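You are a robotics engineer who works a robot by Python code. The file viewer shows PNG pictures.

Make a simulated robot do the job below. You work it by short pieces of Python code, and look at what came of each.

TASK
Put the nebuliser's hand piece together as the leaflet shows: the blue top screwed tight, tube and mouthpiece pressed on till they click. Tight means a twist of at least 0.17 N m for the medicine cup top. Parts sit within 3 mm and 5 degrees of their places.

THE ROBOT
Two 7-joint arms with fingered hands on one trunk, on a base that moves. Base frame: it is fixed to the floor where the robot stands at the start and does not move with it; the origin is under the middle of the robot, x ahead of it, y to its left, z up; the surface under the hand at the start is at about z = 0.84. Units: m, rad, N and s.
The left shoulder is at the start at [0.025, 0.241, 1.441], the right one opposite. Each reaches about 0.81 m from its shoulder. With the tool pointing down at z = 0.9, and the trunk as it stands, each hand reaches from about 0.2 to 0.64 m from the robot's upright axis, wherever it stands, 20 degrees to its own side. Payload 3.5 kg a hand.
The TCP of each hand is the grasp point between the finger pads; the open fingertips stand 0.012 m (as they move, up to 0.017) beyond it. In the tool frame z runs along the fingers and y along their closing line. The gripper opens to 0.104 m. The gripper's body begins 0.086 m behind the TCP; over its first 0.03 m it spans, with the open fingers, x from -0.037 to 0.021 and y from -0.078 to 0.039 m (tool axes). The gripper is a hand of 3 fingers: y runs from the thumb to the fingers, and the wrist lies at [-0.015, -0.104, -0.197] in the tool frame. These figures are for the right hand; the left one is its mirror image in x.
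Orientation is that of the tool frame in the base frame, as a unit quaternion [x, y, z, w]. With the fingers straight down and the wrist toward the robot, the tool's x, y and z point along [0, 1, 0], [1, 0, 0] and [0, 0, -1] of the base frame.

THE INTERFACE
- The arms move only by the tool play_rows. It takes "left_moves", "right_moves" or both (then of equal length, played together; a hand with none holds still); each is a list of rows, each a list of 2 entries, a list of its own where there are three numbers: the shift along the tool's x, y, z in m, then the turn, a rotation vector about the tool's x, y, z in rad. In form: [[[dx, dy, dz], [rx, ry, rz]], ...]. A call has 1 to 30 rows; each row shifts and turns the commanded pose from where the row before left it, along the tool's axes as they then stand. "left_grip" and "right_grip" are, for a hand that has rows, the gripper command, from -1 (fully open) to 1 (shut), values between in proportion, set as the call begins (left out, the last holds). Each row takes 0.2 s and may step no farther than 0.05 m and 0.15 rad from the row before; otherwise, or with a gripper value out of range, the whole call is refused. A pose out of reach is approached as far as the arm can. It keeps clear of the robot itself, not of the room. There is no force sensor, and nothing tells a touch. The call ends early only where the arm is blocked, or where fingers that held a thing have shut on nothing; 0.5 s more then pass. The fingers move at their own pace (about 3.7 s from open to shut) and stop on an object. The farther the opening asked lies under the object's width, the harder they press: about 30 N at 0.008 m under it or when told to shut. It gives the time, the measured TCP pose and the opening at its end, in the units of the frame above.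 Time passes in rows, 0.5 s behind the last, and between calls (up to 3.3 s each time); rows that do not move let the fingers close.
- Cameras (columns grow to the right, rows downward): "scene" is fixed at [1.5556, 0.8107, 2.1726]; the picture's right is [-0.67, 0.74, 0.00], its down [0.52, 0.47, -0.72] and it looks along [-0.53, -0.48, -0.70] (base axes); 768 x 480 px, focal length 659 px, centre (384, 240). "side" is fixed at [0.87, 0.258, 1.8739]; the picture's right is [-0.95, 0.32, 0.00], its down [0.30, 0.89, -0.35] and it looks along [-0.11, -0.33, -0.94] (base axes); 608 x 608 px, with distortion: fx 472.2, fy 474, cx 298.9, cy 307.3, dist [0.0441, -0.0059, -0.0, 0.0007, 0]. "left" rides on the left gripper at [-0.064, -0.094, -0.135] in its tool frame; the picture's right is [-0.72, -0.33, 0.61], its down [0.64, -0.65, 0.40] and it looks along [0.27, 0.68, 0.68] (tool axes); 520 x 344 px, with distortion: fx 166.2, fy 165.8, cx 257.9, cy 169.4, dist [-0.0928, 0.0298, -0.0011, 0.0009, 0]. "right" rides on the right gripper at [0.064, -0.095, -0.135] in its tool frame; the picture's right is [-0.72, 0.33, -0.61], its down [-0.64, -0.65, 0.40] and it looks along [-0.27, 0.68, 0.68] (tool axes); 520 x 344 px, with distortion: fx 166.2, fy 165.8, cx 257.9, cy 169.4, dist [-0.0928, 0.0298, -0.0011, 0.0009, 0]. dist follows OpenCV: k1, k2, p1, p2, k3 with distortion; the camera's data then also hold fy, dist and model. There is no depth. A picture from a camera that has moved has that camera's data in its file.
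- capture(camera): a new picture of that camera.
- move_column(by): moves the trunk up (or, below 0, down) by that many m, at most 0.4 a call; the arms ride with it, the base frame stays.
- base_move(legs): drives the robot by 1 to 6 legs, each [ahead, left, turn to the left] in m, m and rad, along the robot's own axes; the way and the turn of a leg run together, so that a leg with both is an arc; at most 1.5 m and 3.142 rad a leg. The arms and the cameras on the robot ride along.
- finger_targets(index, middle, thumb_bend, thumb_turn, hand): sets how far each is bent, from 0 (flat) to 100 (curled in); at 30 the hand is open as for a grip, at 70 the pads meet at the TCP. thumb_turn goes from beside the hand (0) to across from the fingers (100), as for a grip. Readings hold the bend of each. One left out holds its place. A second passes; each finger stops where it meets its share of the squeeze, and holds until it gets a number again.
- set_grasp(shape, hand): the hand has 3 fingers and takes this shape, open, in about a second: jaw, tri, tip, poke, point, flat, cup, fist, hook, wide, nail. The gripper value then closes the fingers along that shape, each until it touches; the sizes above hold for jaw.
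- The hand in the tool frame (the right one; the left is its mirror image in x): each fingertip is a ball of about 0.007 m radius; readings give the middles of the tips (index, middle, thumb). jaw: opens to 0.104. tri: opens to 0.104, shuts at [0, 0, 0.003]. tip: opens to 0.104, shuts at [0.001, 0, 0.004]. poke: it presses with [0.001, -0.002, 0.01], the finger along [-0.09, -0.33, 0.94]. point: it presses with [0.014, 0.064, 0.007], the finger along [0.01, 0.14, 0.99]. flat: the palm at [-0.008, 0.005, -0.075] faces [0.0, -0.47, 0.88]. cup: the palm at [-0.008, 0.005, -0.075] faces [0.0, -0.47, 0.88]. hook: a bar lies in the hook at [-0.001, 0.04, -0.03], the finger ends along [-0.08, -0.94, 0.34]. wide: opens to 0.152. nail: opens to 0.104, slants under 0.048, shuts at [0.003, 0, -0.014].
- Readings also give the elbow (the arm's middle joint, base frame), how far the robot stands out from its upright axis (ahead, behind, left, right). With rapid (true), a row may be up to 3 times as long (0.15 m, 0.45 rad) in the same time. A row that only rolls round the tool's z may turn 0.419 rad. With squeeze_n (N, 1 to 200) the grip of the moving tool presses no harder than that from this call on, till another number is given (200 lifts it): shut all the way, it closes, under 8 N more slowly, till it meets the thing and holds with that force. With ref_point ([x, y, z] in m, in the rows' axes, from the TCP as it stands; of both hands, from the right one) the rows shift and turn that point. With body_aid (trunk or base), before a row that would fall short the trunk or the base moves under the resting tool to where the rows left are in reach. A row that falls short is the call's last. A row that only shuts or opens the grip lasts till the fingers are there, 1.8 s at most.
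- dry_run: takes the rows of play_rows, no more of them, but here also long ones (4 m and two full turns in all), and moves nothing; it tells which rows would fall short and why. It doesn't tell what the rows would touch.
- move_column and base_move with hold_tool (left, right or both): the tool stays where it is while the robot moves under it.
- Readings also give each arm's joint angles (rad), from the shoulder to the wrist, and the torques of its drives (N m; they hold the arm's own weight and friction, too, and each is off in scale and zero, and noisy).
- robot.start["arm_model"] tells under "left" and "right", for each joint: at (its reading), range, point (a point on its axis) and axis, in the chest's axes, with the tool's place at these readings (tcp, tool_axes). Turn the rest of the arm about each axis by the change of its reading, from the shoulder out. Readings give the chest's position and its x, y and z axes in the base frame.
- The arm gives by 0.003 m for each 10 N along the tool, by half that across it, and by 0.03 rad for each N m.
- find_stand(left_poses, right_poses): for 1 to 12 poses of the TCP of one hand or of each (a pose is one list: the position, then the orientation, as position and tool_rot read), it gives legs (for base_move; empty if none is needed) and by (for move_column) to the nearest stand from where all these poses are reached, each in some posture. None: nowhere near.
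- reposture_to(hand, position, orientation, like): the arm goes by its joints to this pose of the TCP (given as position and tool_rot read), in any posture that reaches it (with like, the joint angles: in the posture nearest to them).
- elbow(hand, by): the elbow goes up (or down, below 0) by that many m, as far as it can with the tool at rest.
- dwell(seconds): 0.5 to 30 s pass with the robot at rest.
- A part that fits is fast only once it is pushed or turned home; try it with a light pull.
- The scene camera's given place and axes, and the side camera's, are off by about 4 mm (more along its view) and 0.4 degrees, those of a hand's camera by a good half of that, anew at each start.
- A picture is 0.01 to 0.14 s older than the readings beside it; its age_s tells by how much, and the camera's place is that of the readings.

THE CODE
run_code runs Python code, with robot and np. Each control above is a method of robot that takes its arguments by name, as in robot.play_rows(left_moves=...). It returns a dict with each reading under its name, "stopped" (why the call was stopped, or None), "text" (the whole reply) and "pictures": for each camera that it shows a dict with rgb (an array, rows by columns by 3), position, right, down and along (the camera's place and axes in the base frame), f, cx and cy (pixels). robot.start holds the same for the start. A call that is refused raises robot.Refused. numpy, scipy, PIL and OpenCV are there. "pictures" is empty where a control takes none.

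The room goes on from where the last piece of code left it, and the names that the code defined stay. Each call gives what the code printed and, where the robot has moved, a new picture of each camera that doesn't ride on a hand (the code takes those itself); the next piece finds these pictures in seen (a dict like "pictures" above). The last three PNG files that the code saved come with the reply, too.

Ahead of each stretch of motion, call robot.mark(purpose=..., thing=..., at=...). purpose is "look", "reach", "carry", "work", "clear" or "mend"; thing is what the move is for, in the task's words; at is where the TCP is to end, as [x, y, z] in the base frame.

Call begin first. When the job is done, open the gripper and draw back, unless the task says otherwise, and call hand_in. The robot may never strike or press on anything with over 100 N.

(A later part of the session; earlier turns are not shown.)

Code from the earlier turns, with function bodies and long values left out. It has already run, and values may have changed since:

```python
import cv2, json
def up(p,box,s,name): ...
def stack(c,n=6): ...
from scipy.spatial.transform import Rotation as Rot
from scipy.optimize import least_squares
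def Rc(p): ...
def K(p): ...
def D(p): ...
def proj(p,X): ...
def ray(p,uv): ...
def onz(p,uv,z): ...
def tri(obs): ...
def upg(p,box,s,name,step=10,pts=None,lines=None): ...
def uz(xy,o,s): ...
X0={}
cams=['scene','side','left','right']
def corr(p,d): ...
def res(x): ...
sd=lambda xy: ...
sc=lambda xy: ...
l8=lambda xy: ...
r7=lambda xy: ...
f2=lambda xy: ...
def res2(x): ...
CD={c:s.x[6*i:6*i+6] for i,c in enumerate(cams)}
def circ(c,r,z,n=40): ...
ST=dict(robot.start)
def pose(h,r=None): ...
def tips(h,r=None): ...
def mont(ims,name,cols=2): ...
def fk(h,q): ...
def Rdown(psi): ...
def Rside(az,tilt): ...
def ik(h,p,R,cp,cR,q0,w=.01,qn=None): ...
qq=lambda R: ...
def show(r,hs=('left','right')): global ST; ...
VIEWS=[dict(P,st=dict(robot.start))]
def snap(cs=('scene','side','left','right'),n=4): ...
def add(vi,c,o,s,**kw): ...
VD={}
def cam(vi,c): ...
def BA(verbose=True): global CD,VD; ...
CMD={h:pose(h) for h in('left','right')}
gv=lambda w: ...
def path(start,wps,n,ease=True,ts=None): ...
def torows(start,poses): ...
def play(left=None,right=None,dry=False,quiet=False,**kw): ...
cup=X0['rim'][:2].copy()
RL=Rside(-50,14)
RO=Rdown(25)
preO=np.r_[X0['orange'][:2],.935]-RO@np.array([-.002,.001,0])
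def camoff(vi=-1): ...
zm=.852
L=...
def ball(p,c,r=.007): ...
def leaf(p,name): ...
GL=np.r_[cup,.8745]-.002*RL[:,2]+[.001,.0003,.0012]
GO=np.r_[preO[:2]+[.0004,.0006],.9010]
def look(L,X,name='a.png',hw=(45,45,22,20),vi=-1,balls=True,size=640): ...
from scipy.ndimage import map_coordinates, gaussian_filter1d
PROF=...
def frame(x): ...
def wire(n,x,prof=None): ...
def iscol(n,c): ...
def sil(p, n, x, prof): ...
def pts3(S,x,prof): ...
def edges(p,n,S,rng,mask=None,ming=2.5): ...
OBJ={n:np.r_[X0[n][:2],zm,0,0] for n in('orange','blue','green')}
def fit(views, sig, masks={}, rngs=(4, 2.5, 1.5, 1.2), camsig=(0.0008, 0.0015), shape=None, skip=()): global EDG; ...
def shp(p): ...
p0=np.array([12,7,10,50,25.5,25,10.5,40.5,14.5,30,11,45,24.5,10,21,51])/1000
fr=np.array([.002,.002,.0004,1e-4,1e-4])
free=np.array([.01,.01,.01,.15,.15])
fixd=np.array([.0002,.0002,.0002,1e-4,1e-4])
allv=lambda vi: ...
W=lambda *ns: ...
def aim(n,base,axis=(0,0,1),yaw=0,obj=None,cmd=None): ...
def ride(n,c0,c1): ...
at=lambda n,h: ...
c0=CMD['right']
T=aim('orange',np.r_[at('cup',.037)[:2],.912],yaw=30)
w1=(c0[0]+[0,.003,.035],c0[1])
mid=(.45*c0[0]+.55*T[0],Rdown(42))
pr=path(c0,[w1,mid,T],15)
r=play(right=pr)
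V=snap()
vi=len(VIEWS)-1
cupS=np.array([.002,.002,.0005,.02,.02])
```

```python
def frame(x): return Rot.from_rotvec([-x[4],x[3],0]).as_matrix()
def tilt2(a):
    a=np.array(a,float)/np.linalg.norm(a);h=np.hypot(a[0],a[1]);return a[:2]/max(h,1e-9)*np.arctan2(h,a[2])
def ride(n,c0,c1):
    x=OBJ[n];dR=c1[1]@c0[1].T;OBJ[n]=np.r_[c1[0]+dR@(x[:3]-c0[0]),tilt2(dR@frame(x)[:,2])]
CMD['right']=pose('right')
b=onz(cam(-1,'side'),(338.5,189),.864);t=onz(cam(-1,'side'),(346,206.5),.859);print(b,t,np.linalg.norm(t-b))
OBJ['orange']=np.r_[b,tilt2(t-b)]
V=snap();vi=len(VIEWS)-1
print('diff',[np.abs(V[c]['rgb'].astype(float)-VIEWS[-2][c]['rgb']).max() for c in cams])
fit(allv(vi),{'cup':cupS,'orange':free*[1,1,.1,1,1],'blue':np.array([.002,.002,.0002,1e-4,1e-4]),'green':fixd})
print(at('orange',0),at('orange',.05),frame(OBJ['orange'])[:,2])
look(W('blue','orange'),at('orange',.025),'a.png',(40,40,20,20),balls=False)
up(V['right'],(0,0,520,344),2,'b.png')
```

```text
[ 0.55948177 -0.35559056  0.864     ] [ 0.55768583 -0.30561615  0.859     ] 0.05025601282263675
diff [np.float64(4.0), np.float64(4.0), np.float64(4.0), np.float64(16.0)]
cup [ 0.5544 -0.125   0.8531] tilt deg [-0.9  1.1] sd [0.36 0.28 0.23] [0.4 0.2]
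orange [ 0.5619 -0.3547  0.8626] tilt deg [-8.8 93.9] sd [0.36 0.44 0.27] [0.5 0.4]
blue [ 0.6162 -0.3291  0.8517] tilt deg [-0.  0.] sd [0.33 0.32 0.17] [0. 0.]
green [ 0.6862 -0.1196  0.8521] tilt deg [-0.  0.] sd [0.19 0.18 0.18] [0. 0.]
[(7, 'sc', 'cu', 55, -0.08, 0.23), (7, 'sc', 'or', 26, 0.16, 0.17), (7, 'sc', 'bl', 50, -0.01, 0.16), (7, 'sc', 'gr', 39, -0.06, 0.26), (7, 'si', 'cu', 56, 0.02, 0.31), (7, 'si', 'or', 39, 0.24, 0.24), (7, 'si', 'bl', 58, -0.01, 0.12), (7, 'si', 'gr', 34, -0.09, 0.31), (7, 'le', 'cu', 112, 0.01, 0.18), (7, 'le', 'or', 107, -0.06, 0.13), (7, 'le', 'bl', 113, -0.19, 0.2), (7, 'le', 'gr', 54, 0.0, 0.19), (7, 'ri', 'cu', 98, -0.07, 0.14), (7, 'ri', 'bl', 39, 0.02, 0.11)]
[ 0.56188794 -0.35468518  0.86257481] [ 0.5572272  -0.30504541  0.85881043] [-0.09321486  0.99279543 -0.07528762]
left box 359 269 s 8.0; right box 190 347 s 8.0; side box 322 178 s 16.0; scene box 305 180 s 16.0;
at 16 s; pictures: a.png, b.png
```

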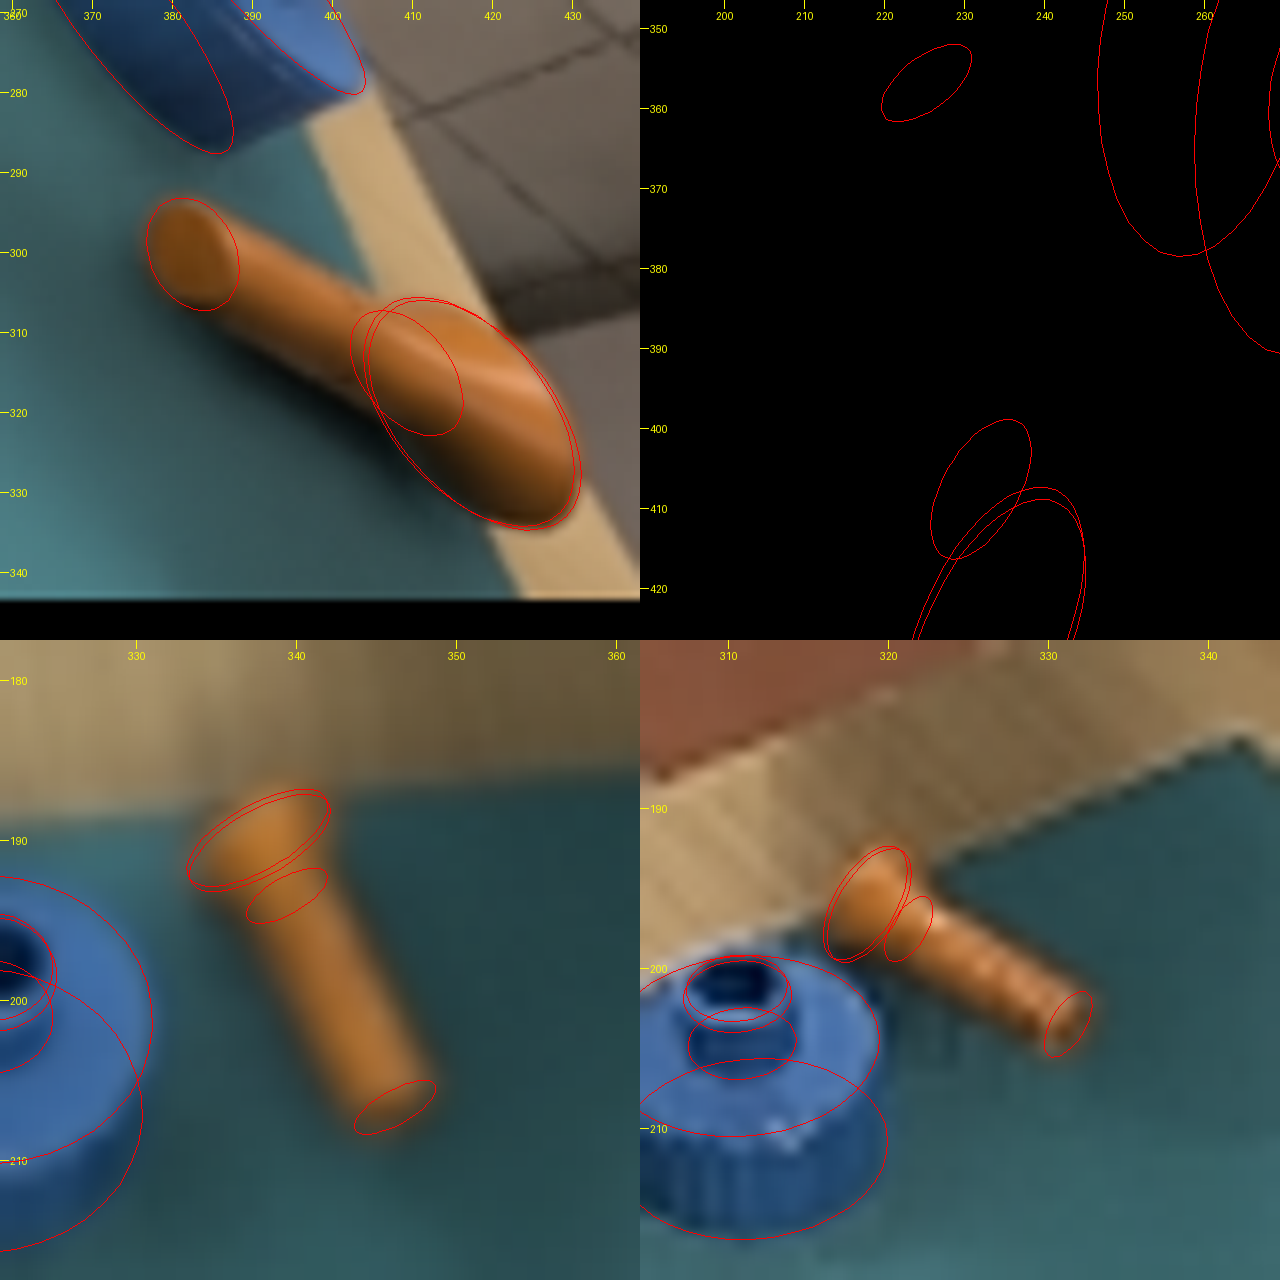

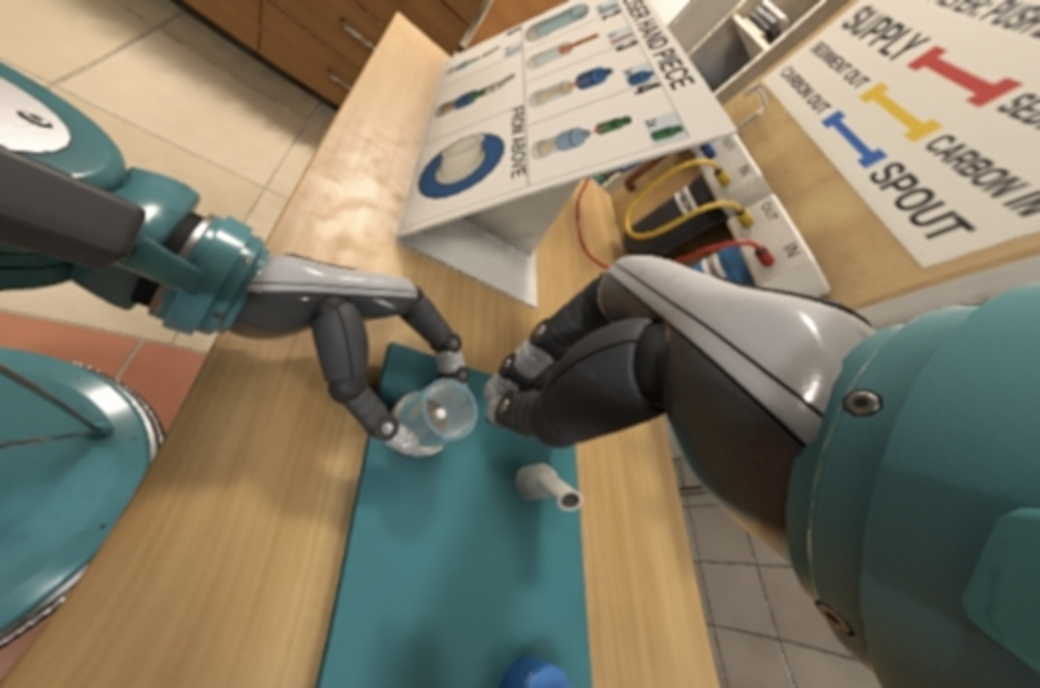

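```python
robot.mark(purpose='mend',thing='orange insert',at=[.558,-.309,.863])
r=robot.set_grasp(shape='tip',hand='right');show(r)
V=snap();vi=len(VIEWS)-1;camoff()
fit(allv(vi),{'cup':cupS,'orange':free*[1,1,.1,1,1],'blue':fixd,'green':fixd})
print(at('orange',0),at('orange',.05),frame(OBJ['orange'])[:,2])
look([],pose('right')[0]+[0,0,.03],'a.png',(110,70,55,50))
look(W('blue','orange'),at('orange',.025),'b.png',(40,40,20,20),balls=False,size=450)
```

```text
t 17.2 stopped None base [0.1102, -0.0901, -0.001] chest [0.1446, -0.0893, 1.2409]
  left [0.5572, -0.1173, 0.8742] [0.332, 0.715, -0.263, 0.556] w 0.0365 
    tips [[-0.0055, 0.0213, 0.0039], [0.0106, 0.0239, 0.0025], [-0.001, -0.0314, 0.0037]] [60.0, 58.0, 55.0, 100.0] 
    q [0.087, 0.176, -0.902, 1.721, -1.161, -0.721, 2.758] tau [4.37, -2.43, 1.22, 4.89, -0.71, 0.21, -0.05]
  right [0.552, -0.1348, 0.9665] [0.322, 0.947, -0.006, 0.016] w 0.0971 
    tips [[0.0014, 0.0551, 0.0033], [-0.0081, -0.0042, -0.0468], [0.0003, -0.056, 0.0025]] [32.0, 92.0, 32.0, 97.0] 
    q [0.826, 0.442, -0.824, 2.035, 0.789, -1.461, 0.169] tau [7.9, 1.58, 3.6, 2.26, -0.08, 0.71, -0.06]
left cam in tool [-0.0651 -0.0971 -0.1334]
right cam in tool [ 0.0654 -0.095  -0.1329]
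cup [ 0.5545 -0.1249  0.8532] tilt deg [-1.   1.1] sd [0.29 0.24 0.23] [0.4 0.2]
orange [ 0.5619 -0.3546  0.8626] tilt deg [-8.6 94. ] sd [0.27 0.39 0.27] [0.5 0.4]
blue [ 0.6162 -0.3291  0.8517] tilt deg [-0.  0.] sd [0.17 0.17 0.17] [0. 0.]
green [ 0.6861 -0.1196  0.8522] tilt deg [-0.  0.] sd [0.17 0.16 0.18] [0. 0.]
[(8, 'sc', 'cu', 58, -0.02, 0.28), (8, 'sc', 'or', 25, 0.08, 0.17), (8, 'sc', 'bl', 49, -0.02, 0.16), (8, 'sc', 'gr', 38, -0.08, 0.21), (8, 'si', 'cu', 54, 0.07, 0.28), (8, 'si', 'or', 39, 0.24, 0.24), (8, 'si', 'bl', 58, -0.03, 0.13), (8, 'si', 'gr', 33, -0.08, 0.3), (8, 'le', 'cu', 114, 0.01, 0.19), (8, 'le', 'or', 106, -0.08, 0.19), (8, 'le', 'bl', 114, -0.19, 0.2), (8, 'le', 'gr', 54, -0.0, 0.1), (8, 'ri', 'cu', 100, -0.09, 0.14), (8, 'ri', 'bl', 40, 0.0, 0.12), (8, 'ri', 'gr', 8, -0.18, 0.33)]
[ 0.56185138 -0.35460121  0.86257505] [ 0.55731203 -0.30495433  0.8587564 ] [-0.09078719  0.99293749 -0.07637298]
left box 265 -1 s 2.909090909090909; right box 205 121 s 4.571428571428571; side box 328 183 s 5.818181818181818; scene box 324 143 s 6.4; 
left box 359 269 s 5.625; right box 190 347 s 5.625; side box 322 178 s 11.25; scene box 305 180 s 11.25;
at 17 s; pictures: scene, side, a.png, b.png
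```

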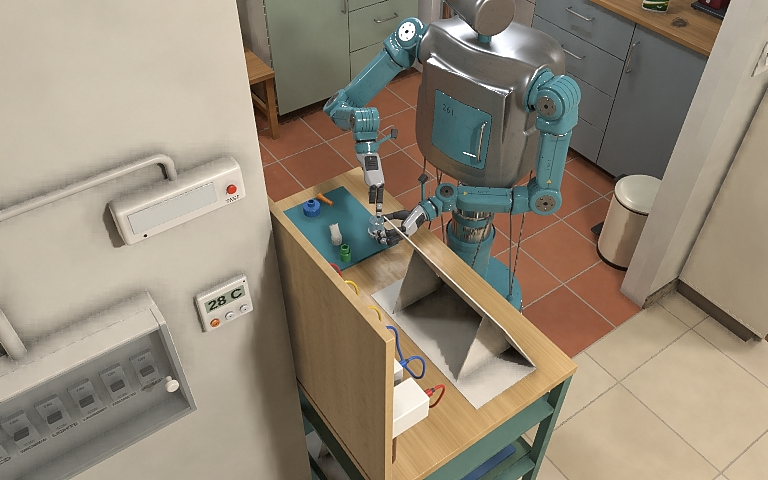

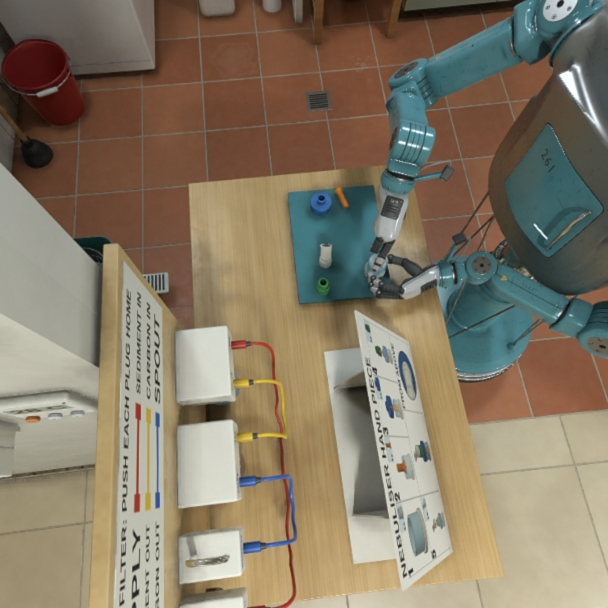

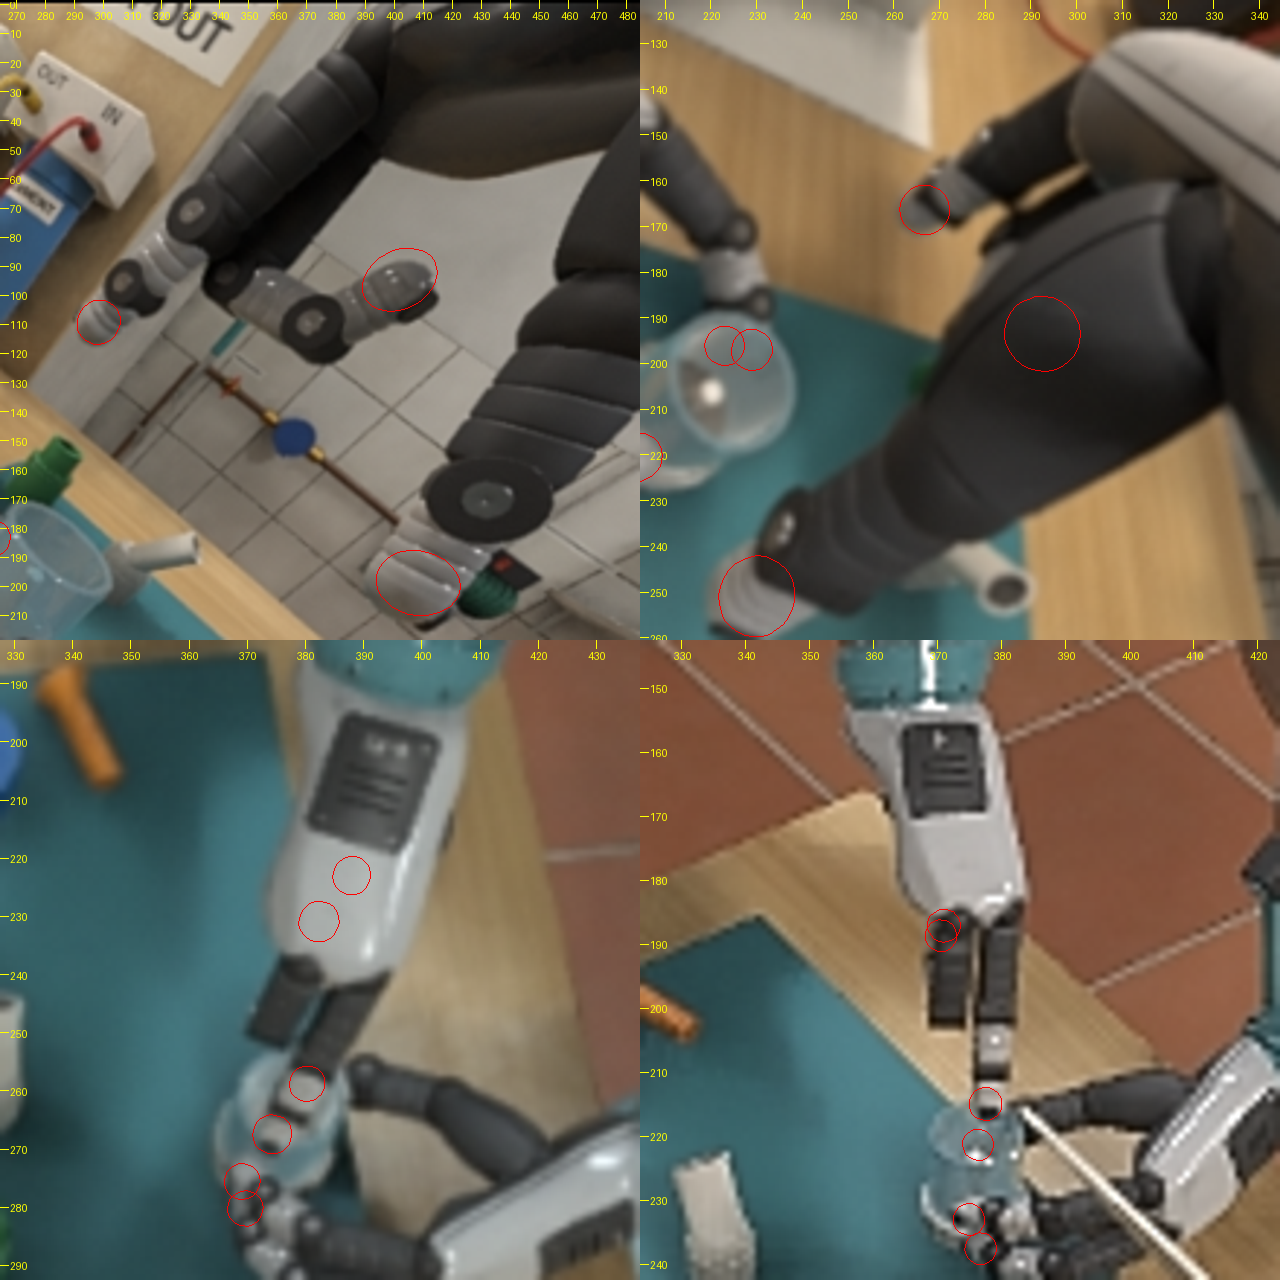

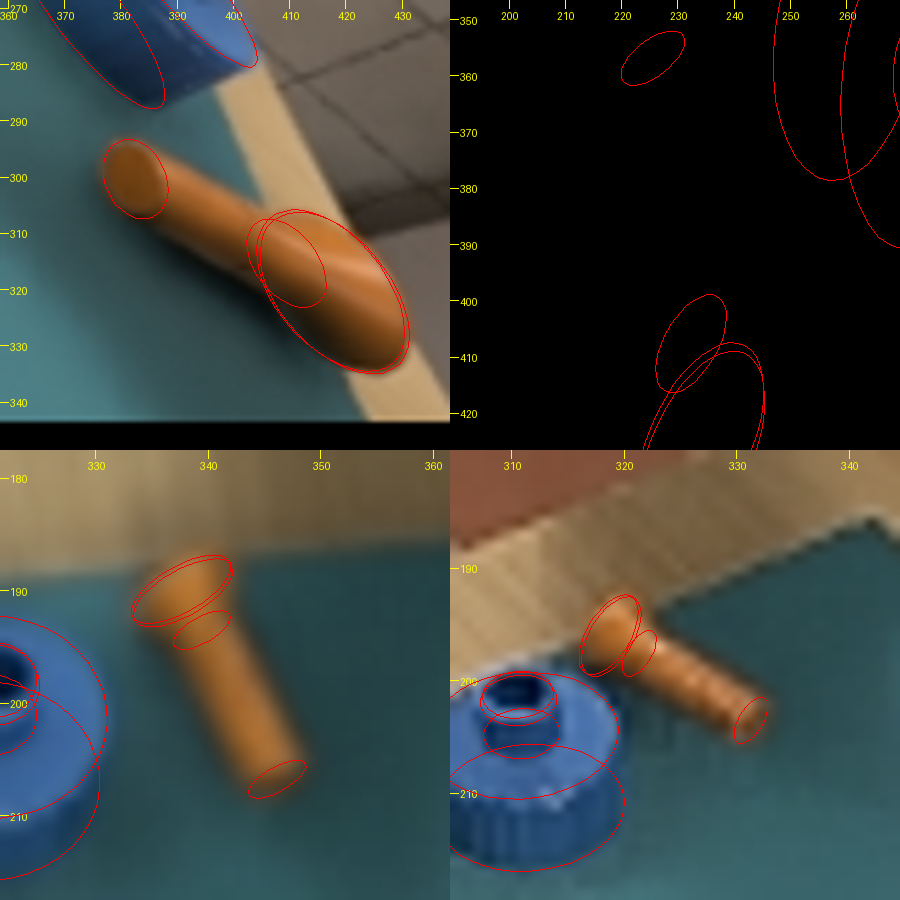

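```python
def spheres(h,c):
    m=np.array([1 if h=='right' else -1,1,1])
    S=[((.068,-.105,-.145),.025),((.066,-.125,-.17),.012),((.04,-.08,-.14),.012),((-.015,-.104,-.197),.06),((-.015,-.07,-.15),.045),((-.008,-.03,-.11),.032),((-.005,.005,-.085),.026),((0,-.04,-.075),.018),((0,-.04,-.045),.013),((0,-.035,-.015),.011),((0,.04,-.03),.016)]
    return [(c[0]+c[1]@(np.array(p)*m),r) for p,r in S]
def clear(poses):
    SL=spheres('left',CMD['left']);e=np.array(ST['left_elbow']);w=SL[3][0]
    SL+=[(w+t*(e-w),.05) for t in(.25,.5,.75,1)]
    return [round(min(np.linalg.norm(a-b)-ra-rb for a,ra in spheres('right',c) for b,rb in SL),3) for c in poses]
a=frame(OBJ['orange'])[:,2];psi=np.degrees(np.arctan2(a[1],a[0]))-90
RP=Rdown(psi);RP=Rot.from_rotvec(-RP[:,1]*np.radians(38)).as_matrix()@RP;print(psi,RP.T.round(3))
pin=np.array([.0007,0,.0032])
GP=at('orange',.043)+[0,0,.0004]-RP@pin;preP=GP+[0,.004,.018]
CMD['right']=(pose('right')[0]+[0,0,-.0005],pose('right')[1])
c0=CMD['right']
Rm=Rot.from_rotvec(.45*Rot.from_matrix(RP@c0[1].T).as_rotvec()).as_matrix()@c0[1]
pr=path(c0,[(np.array([.552,-.245,.945]),Rm),(preP,RP)],15)
print(clear(pr),clear([(GP,RP)]))
T=aim('orange',np.r_[at('cup',.037)[:2],.912],yaw=0,cmd=(GP,RP))
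def aim(n,base,axis=(0,0,1),yaw=0,obj=None,cmd=None):
    x=OBJ[n] if obj is None else obj;p,R=cmd or CMD['right'];a=frame(x)[:,2];b=np.array(axis,float);b/=np.linalg.norm(b)
    c=np.cross(a,b);s=np.linalg.norm(c)
    dR=(Rot.from_rotvec(b*np.radians(yaw))*Rot.from_rotvec(c/max(s,1e-9)*np.arctan2(s,a@b))).as_matrix()
    return np.array(base)+dR@(p-x[:3]),dR@R
T=aim('orange',np.r_[at('cup',.037)[:2],.912],yaw=0,cmd=(GP,RP));print(T[0],T[1].T.round(2))
p2=path((GP,RP),[(GP+[0,0,.04],RP),T],14)
print(clear(p2),clear([(T[0]-[0,0,.045],T[1])]))
play(right=pr+p2+[(T[0]-[0,0,.045],T[1])],dry=True);
```

```text
5.224195799022937 [[-0.072  0.785 -0.616]
 [ 0.996  0.091  0.   ]
 [ 0.056 -0.613 -0.788]]
[np.float64(0.087), np.float64(0.091), np.float64(0.096), np.float64(0.099), np.float64(0.1), np.float64(0.103), np.float64(0.098), np.float64(0.09), np.float64(0.079), np.float64(0.067), np.float64(0.056), np.float64(0.048), np.float64(0.045), np.float64(0.039), np.float64(0.036)] [np.float64(0.043)]
[ 0.55415826 -0.12762102  0.95615832] [[-0.05  0.55  0.83]
 [ 1.    0.09  0.  ]
 [-0.08  0.83 -0.55]]
[np.float64(0.04), np.float64(0.042), np.float64(0.045), np.float64(0.047), np.float64(0.051), np.float64(0.059), np.float64(0.074), np.float64(0.091), np.float64(0.11), np.float64(0.098), np.float64(0.085), np.float64(0.075), np.float64(0.067), np.float64(0.062)] [np.float64(0.02)]
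right_moves max step [0.045 0.216]
every row is in reach
right fingertips at the last pose, as now bent (base frame): [[0.609, -0.119, 0.91], [0.553, -0.17, 0.93], [0.498, -0.13, 0.909]]
at 17 s; pictures: scene, side
```

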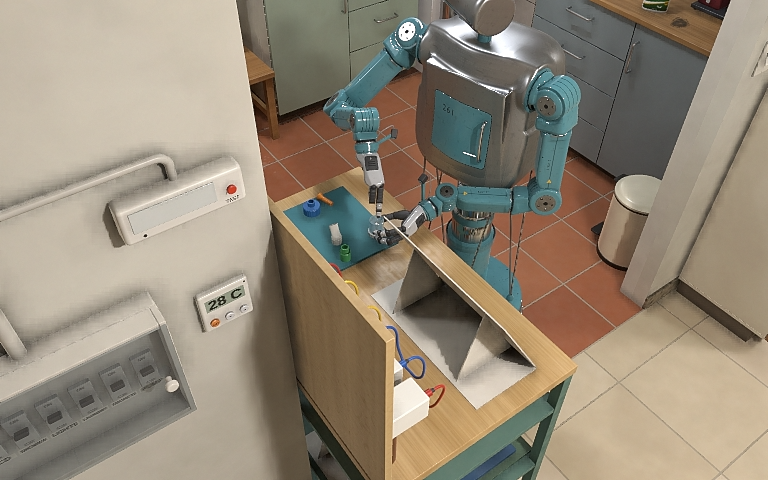

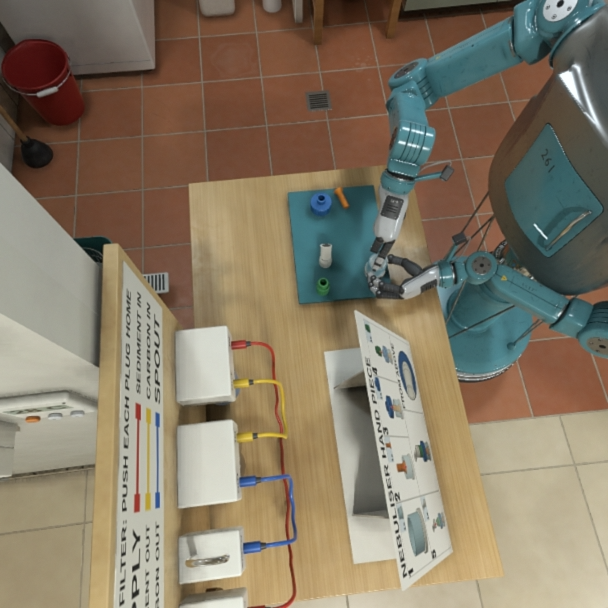

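```python
robot.mark(purpose='mend',thing='orange insert',at=GP.round(4).tolist())
pr=path(c0,[(np.array([.552,-.245,.945]),Rm),(preP,RP)],16)
r=play(right=pr,right_grip=gv(.025))
V=snap();vi=len(VIEWS)-1;camoff()
fit(allv(vi),{'cup':cupS,'orange':np.array([.001,.001,.0005,.02,.02]),'blue':fixd,'green':fixd})
print(at('orange',.043),tips('right'))
look(W('blue','orange'),at('orange',.045)+[0,0,.012],'a.png',(45,40,20,20))
```

```text
t 20.8 stopped None base [0.1102, -0.0901, -0.001] chest [0.1447, -0.0892, 1.2409]
  right [0.5564, -0.3047, 0.8804] [0.639, 0.697, -0.218, 0.239] w 0.0259 
    tips [[0.0001, 0.0189, 0.004], [-0.0082, -0.0027, -0.0469], [-0.0004, -0.0213, 0.0029]] [60.0, 93.0, 60.0, 100.0] 
    q [0.66, 0.517, -1.094, 2.011, -0.173, -1.859, 0.639] tau [7.07, 1.4, 2.97, 2.47, -0.84, 0.11, -0.04]
    right err mm [-1.4  1.8 -0.2] mrad [ 4.1 -1.2 -3.9]
left cam in tool [-0.065  -0.0972 -0.1333]
right cam in tool [ 0.0651 -0.0946 -0.1342]
cup [ 0.5547 -0.1243  0.8529] tilt deg [-0.7 -0.2] sd [0.3  0.21 0.21] [0.5 0.3]
orange [ 0.5615 -0.3546  0.8625] tilt deg [-8.8 93.6] sd [0.29 0.37 0.31] [0.5 0.5]
blue [ 0.6161 -0.3291  0.8518] tilt deg [-0.  0.] sd [0.17 0.17 0.16] [0. 0.]
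green [ 0.6862 -0.1196  0.8522] tilt deg [-0.  0.] sd [0.17 0.16 0.17] [0. 0.]
[(9, 'sc', 'cu', 53, -0.1, 0.2), (9, 'sc', 'or', 15, -0.06, 0.16), (9, 'sc', 'bl', 49, 0.02, 0.13), (9, 'sc', 'gr', 38, 0.02, 0.16), (9, 'si', 'cu', 52, -0.05, 0.24), (9, 'si', 'or', 18, 0.15, 0.25), (9, 'si', 'bl', 55, 0.03, 0.15), (9, 'si', 'gr', 35, -0.14, 0.26), (9, 'le', 'cu', 116, 0.03, 0.13), (9, 'le', 'or', 65, 0.03, 0.14), (9, 'le', 'bl', 81, -0.09, 0.19), (9, 'le', 'gr', 55, -0.01, 0.19), (9, 'ri', 'cu', 41, 0.06, 0.16), (9, 'ri', 'or', 37, 0.17, 0.24), (9, 'ri', 'bl', 69, -0.01, 0.11), (9, 'ri', 'gr', 37, 0.01, 0.07)]
[ 0.55751422 -0.31184439  0.8595121 ] [[ 0.57543972 -0.30541365  0.87720627]
 [ 0.55170558 -0.28278032  0.92249074]
 [ 0.53536676 -0.30864143  0.87831964]]
left box 350 253 s 7.111111111111111; right box 207 160 s 8.0; side box 326 182 s 16.0; scene box 310 180 s 16.0;
at 21 s; pictures: scene, side, a.png
```

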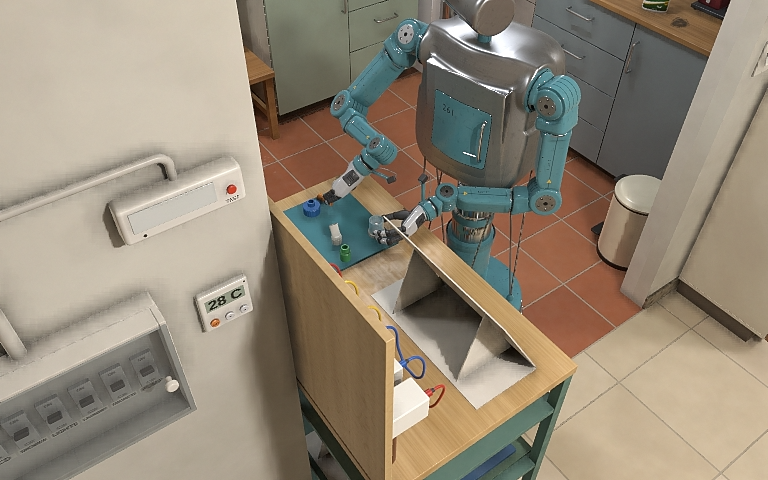

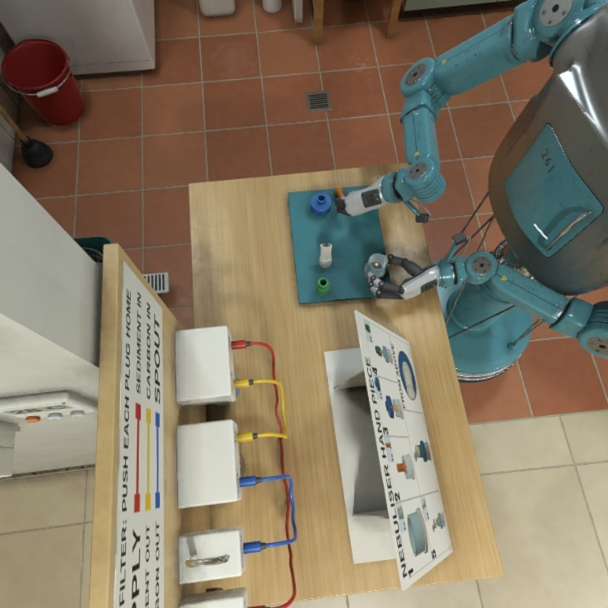

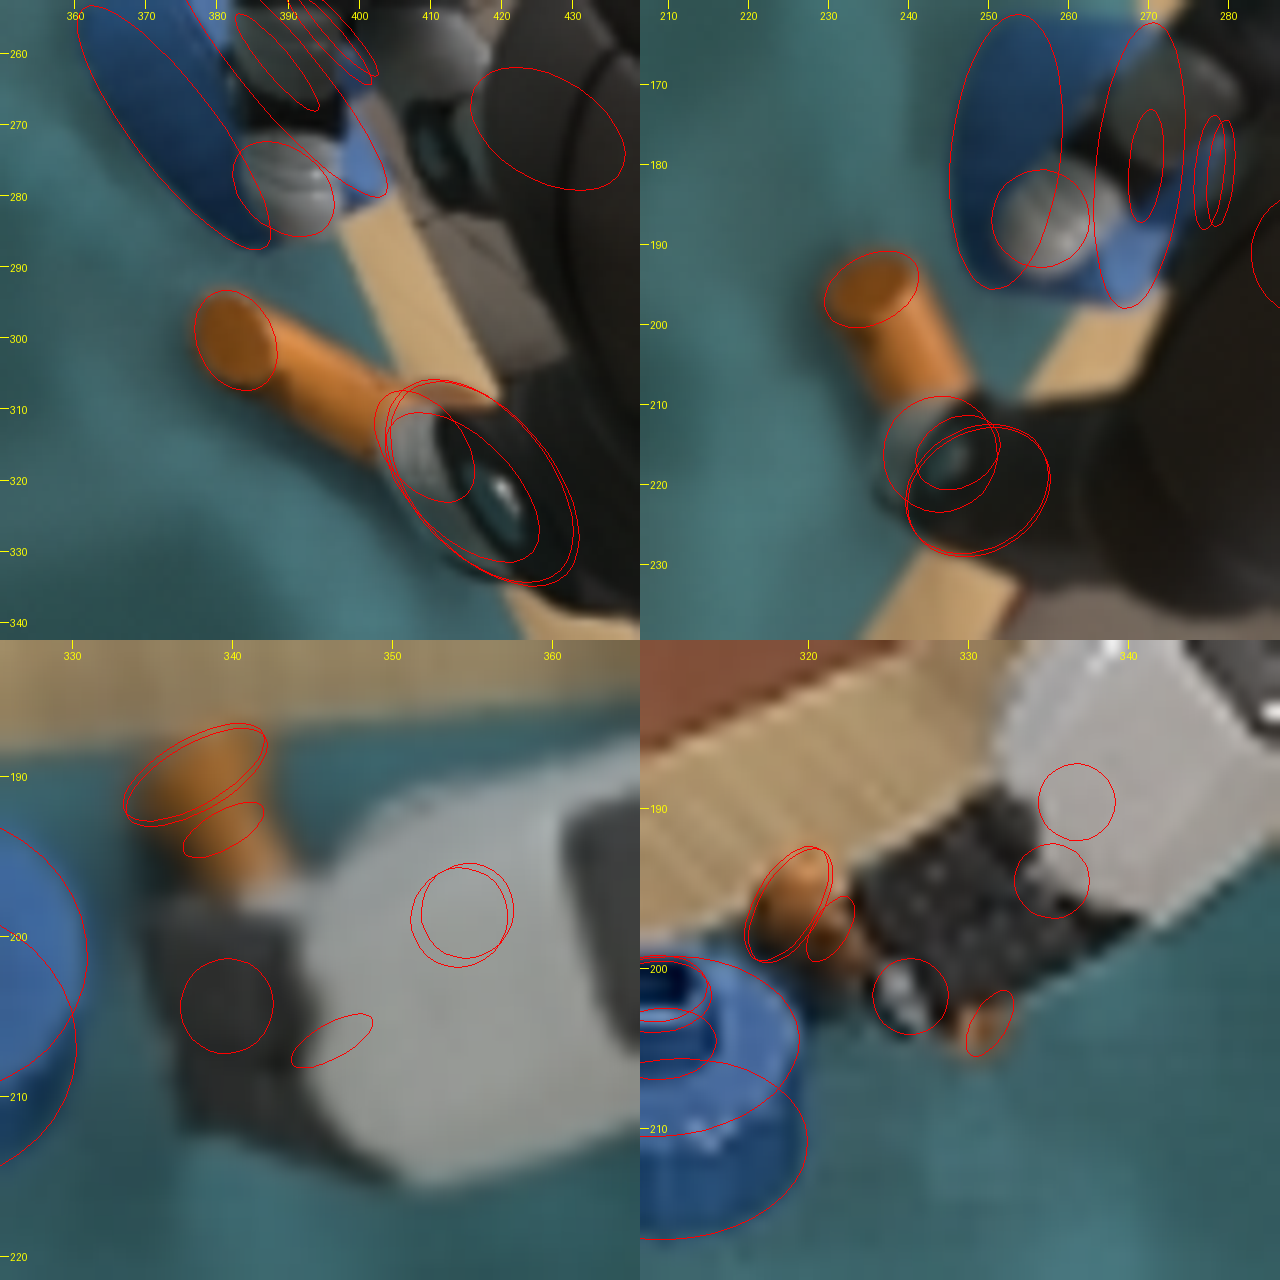

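```python
GP=CMD['right'][0]+[.0017,-.0045,-.0188]
r=play(right=path(CMD['right'],[(GP,RP)],5));print(tips('right'))
if not r['stopped']:
    r=play(right=[CMD['right']],right_grip=1,squeeze_n=4);print(tips('right'))
V=snap();vi=len(VIEWS)-1;camoff()
fit(allv(vi),{'cup':cupS,'orange':free,'blue':fixd,'green':fixd})
print(at('orange',.043))
look(W('blue','orange'),at('orange',.035)+[0,0,.005],'a.png',(40,35,20,20))
```

```text
t 22.2 stopped None base [0.1101, -0.0901, -0.001] chest [0.1443, -0.089, 1.241]
  right [0.5594, -0.3083, 0.8633] [0.64, 0.697, -0.217, 0.24] w 0.026 
    tips [[0.0001, 0.0189, 0.004], [-0.0082, -0.0027, -0.0469], [-0.0012, -0.0208, 0.0038]] [60.0, 93.0, 60.0, 100.0] 
    q [0.635, 0.52, -1.103, 1.963, -0.19, -1.801, 0.661] tau [5.19, 4.3, 3.04, 2.01, -0.22, 0.04, -0.01]
    right err mm [-0.1  2.7  1.5] mrad [ 4.7 -4.3 -4.3]
[[ 0.57844921 -0.30902091  0.86016506]
 [ 0.55458521 -0.28640305  0.90538897]
 [ 0.53897322 -0.31336573  0.86093248]]
t 23.8 stopped None base [0.1101, -0.0901, -0.001] chest [0.1443, -0.089, 1.2409]
  right [0.5601, -0.3093, 0.864] [0.64, 0.697, -0.216, 0.243] w 0.0054 
    tips [[0.0001, 0.0103, 0.0044], [-0.0092, -0.0028, -0.051], [0.0, -0.0136, 0.0029]] [64.0, 96.0, 67.0, 100.0] 
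    q [0.635, 0.524, -1.103, 1.965, -0.194, -1.798, 0.661] tau [4.65, 2.23, 2.2, 1.94, 0.38, -0.25, -0.03]
    right err mm [0.6 1.7 2.2] mrad [ 2.3 -9.8 -2.5]
[[ 0.57062635 -0.31100022  0.86056994]
 [ 0.55472575 -0.28559724  0.90985604]
 [ 0.5467344  -0.31227689  0.86157743]]
left cam in tool [-0.0649 -0.0971 -0.1333]
right cam in tool [ 0.066  -0.0956 -0.1337]
cup [ 0.5542 -0.1243  0.8529] tilt deg [-0.7 -0.2] sd [0.34 0.28 0.24] [0.5 0.3]
orange [ 0.5626 -0.3543  0.8635] tilt deg [-8.5 95.2] sd [0.3  0.46 0.37] [0.6 0.5]
blue [ 0.6161 -0.329   0.8517] tilt deg [-0.  0.] sd [0.17 0.17 0.18] [0. 0.]
green [ 0.6863 -0.1197  0.8523] tilt deg [-0.  0.] sd [0.17 0.17 0.18] [0. 0.]
[(10, 'sc', 'cu', 56, -0.1, 0.19), (10, 'sc', 'or', 14, 0.02, 0.16), (10, 'sc', 'bl', 48, 0.03, 0.15), (10, 'sc', 'gr', 39, 0.04, 0.15), (10, 'si', 'cu', 53, 0.1, 0.25), (10, 'si', 'or', 19, 0.15, 0.17), (10, 'si', 'bl', 58, -0.01, 0.14), (10, 'si', 'gr', 33, -0.06, 0.24), (10, 'le', 'cu', 114, -0.01, 0.12), (10, 'le', 'or', 45, 0.15, 0.17), (10, 'le', 'bl', 42, -0.1, 0.11), (10, 'le', 'gr', 55, -0.02, 0.18), (10, 'ri', 'or', 37, -0.01, 0.19), (10, 'ri', 'bl', 30, -0.05, 0.09)]
[ 0.55874899 -0.31163961  0.85927689]
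left box 356 263 s 8.0; right box 221 171 s 9.142857142857142; side box 323 181 s 16.0; scene box 307 180 s 16.0;
at 24 s; pictures: scene, side, a.png
```

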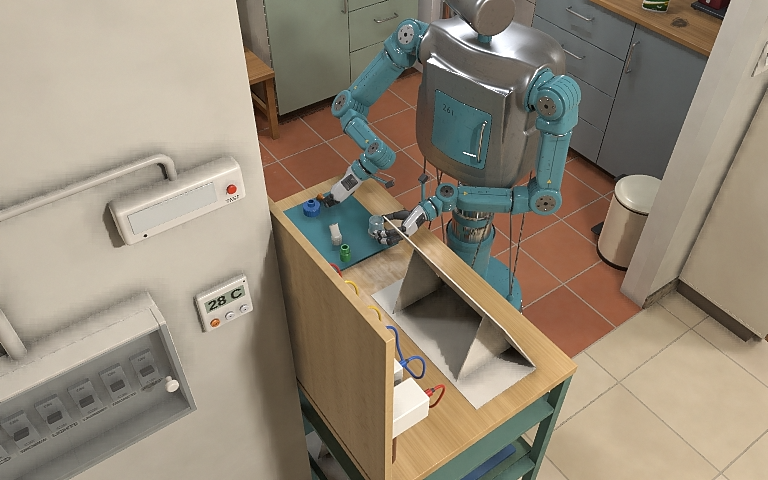

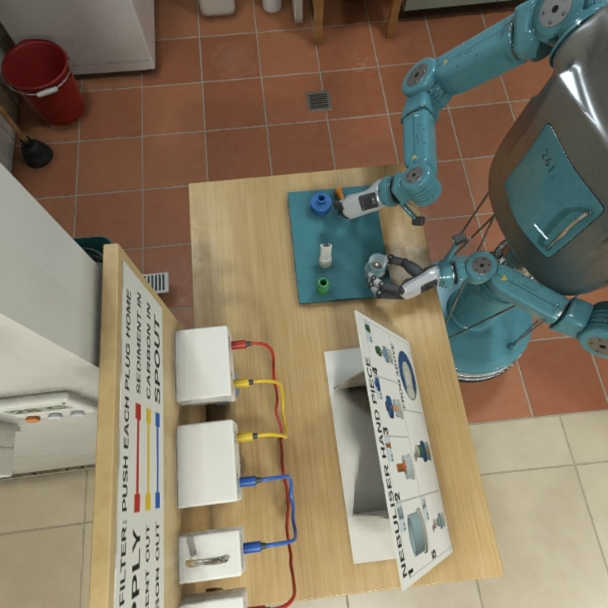

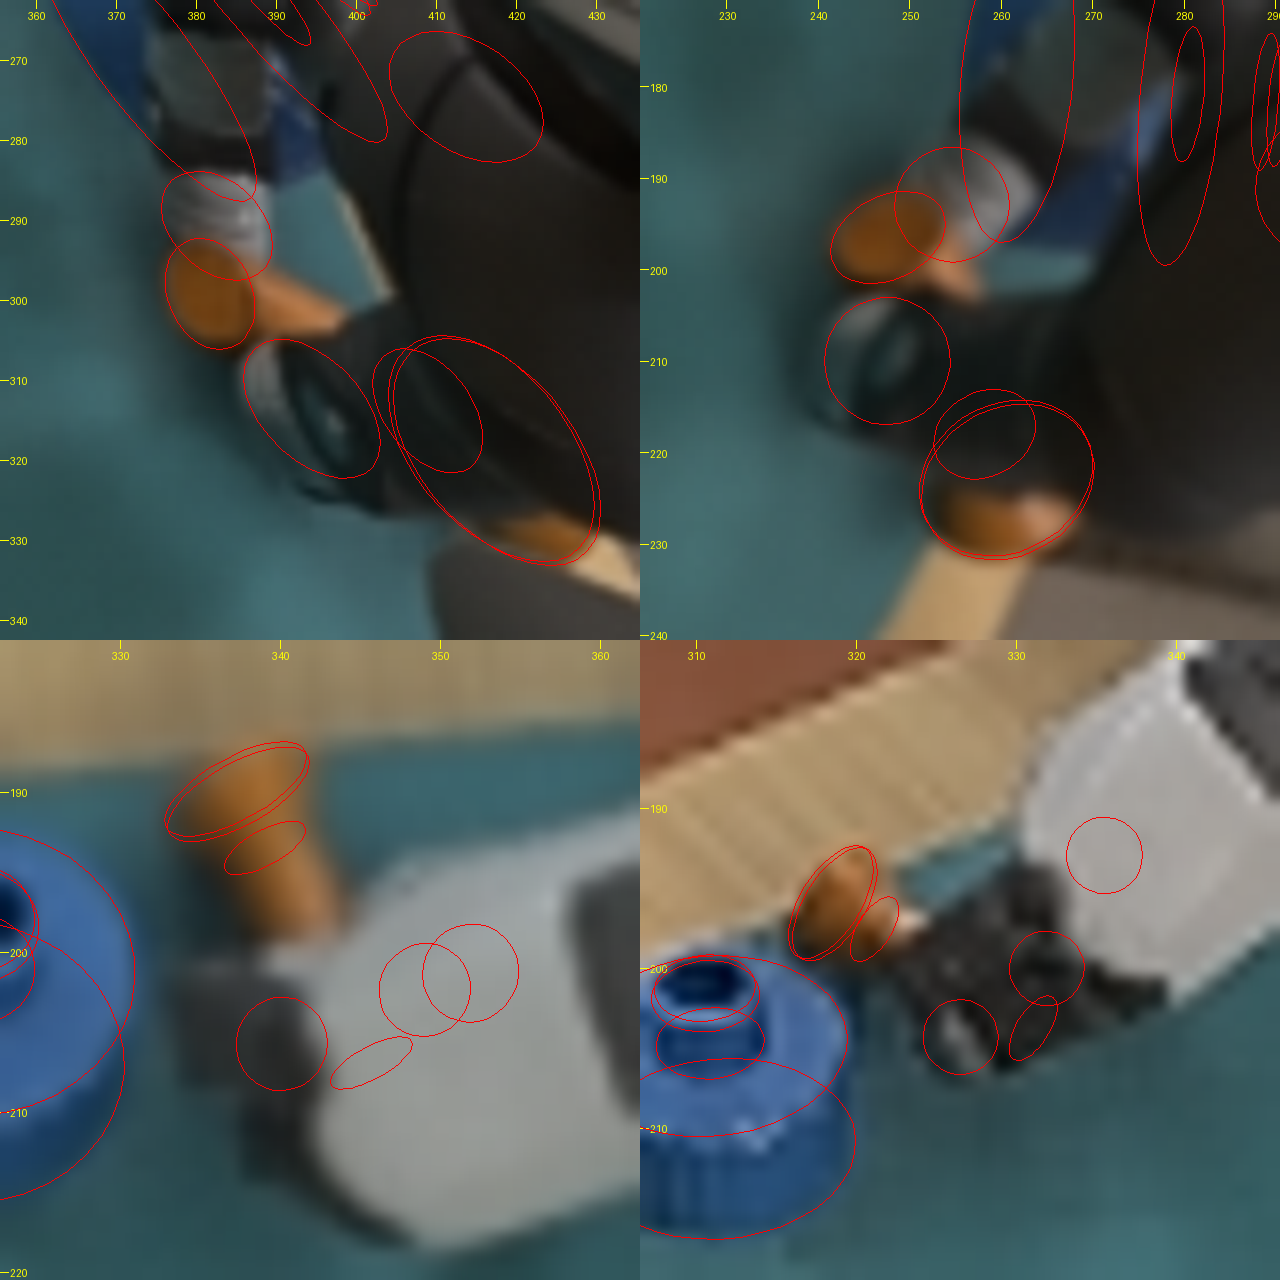

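```python
def intool(n,vi=-1):
    # pose of part relative to the right camera, expressed in nominal tool frame
    p=cam(vi,'right');R=Rc(p).T@CAMR;t=p['position']-R@CAMT
    return R.T@(OBJ[n][:3]-t),R.T@frame(OBJ[n])[:,2]
Rs=[];Ts=[]
for k in (3,5,7,8,9,10):
    p,R=pose('right',VIEWS[k]['st']);c=cam(k,'right');Rs.append(Rc(c)@R);Ts.append(R.T@(c['position']-p))
CAMR=Rot.from_matrix(Rs).mean().as_matrix();CAMT=np.mean(Ts,0);print(np.round(Ts,4))
b,a=intool('orange');print('in tool',(b+.043*a).round(4),a.round(3))
c0=CMD['right'];T=(c0[0]+[0,0,.016],RP)
robot.mark(purpose='carry',thing='orange insert',at=[.554,-.128,.914])
r=play(right=path(c0,[T],3));ride('orange',c0,T);OBJ['orange'][2]-=.002
V=snap();vi=len(VIEWS)-1
fit(allv(vi),{'cup':cupS,'orange':free,'blue':fixd,'green':fixd})
b,a=intool('orange');print('in tool',(b+.043*a).round(4),a.round(3))
look(W('orange'),at('orange',.035)+[0,0,.0],'a.png',(40,35,20,20))
```

```text
[[ 0.0623 -0.0975 -0.1343]
 [ 0.0632 -0.0977 -0.1342]
 [ 0.0642 -0.0969 -0.1331]
 [ 0.0642 -0.0968 -0.133 ]
 [ 0.063  -0.0971 -0.1342]
 [ 0.0641 -0.0975 -0.1347]]
in tool [ 0.0008 -0.0011  0.0057] [ 0.844 -0.003 -0.536]
t 24.9 stopped None base [0.1102, -0.0901, -0.001] chest [0.1446, -0.0893, 1.2409]
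  right [0.5587, -0.3109, 0.8778] [0.639, 0.698, -0.218, 0.24] w 0.0062 
    tips [[0.0018, 0.0099, 0.0051], [-0.0084, -0.0027, -0.0532], [-0.0001, -0.0132, 0.0029]] [66.0, 98.0, 66.0, 100.0] 
    q [0.661, 0.536, -1.101, 2.005, -0.161, -1.838, 0.651] tau [6.38, 1.77, 3.17, 2.79, -0.85, -0.05, -0.08]
    right err mm [-0.8  0.1 -0. ] mrad [ 3.3 -2.1 -2.2]
cup [ 0.5543 -0.1244  0.8529] tilt deg [-0.6 -0.1] sd [0.33 0.27 0.24] [0.5 0.3]
orange [ 0.5608 -0.3557  0.8763] tilt deg [-10.3  94. ] sd [0.27 0.42 0.29] [0.5 0.3]
blue [ 0.616  -0.329   0.8517] tilt deg [-0.  0.] sd [0.17 0.17 0.17] [0. 0.]
green [ 0.6863 -0.1197  0.8523] tilt deg [-0.  0.] sd [0.17 0.16 0.17] [0. 0.]
[(11, 'sc', 'cu', 55, -0.08, 0.16), (11, 'sc', 'or', 16, 0.11, 0.15), (11, 'sc', 'bl', 49, 0.03, 0.13), (11, 'sc', 'gr', 40, 0.04, 0.16), (11, 'si', 'cu', 50, -0.06, 0.23), (11, 'si', 'or', 21, 0.14, 0.17), (11, 'si', 'bl', 57, 0.03, 0.15), (11, 'si', 'gr', 35, -0.05, 0.26), (11, 'le', 'cu', 118, -0.02, 0.14), (11, 'le', 'or', 58, 0.07, 0.17), (11, 'le', 'bl', 61, -0.0, 0.1), (11, 'le', 'gr', 55, -0.09, 0.19), (11, 'ri', 'or', 48, 0.0, 0.19), (11, 'ri', 'bl', 60, 0.0, 0.15), (11, 'ri', 'gr', 9, 0.09, 0.09)]
in tool [ 0.0014 -0.0026  0.005 ] [ 0.835 -0.02  -0.55 ]
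left box 365 264 s 8.0; right box 216 171 s 9.142857142857142; side box 324 178 s 16.0; scene box 307 177 s 16.0;
at 25 s; pictures: scene, side, a.png
```

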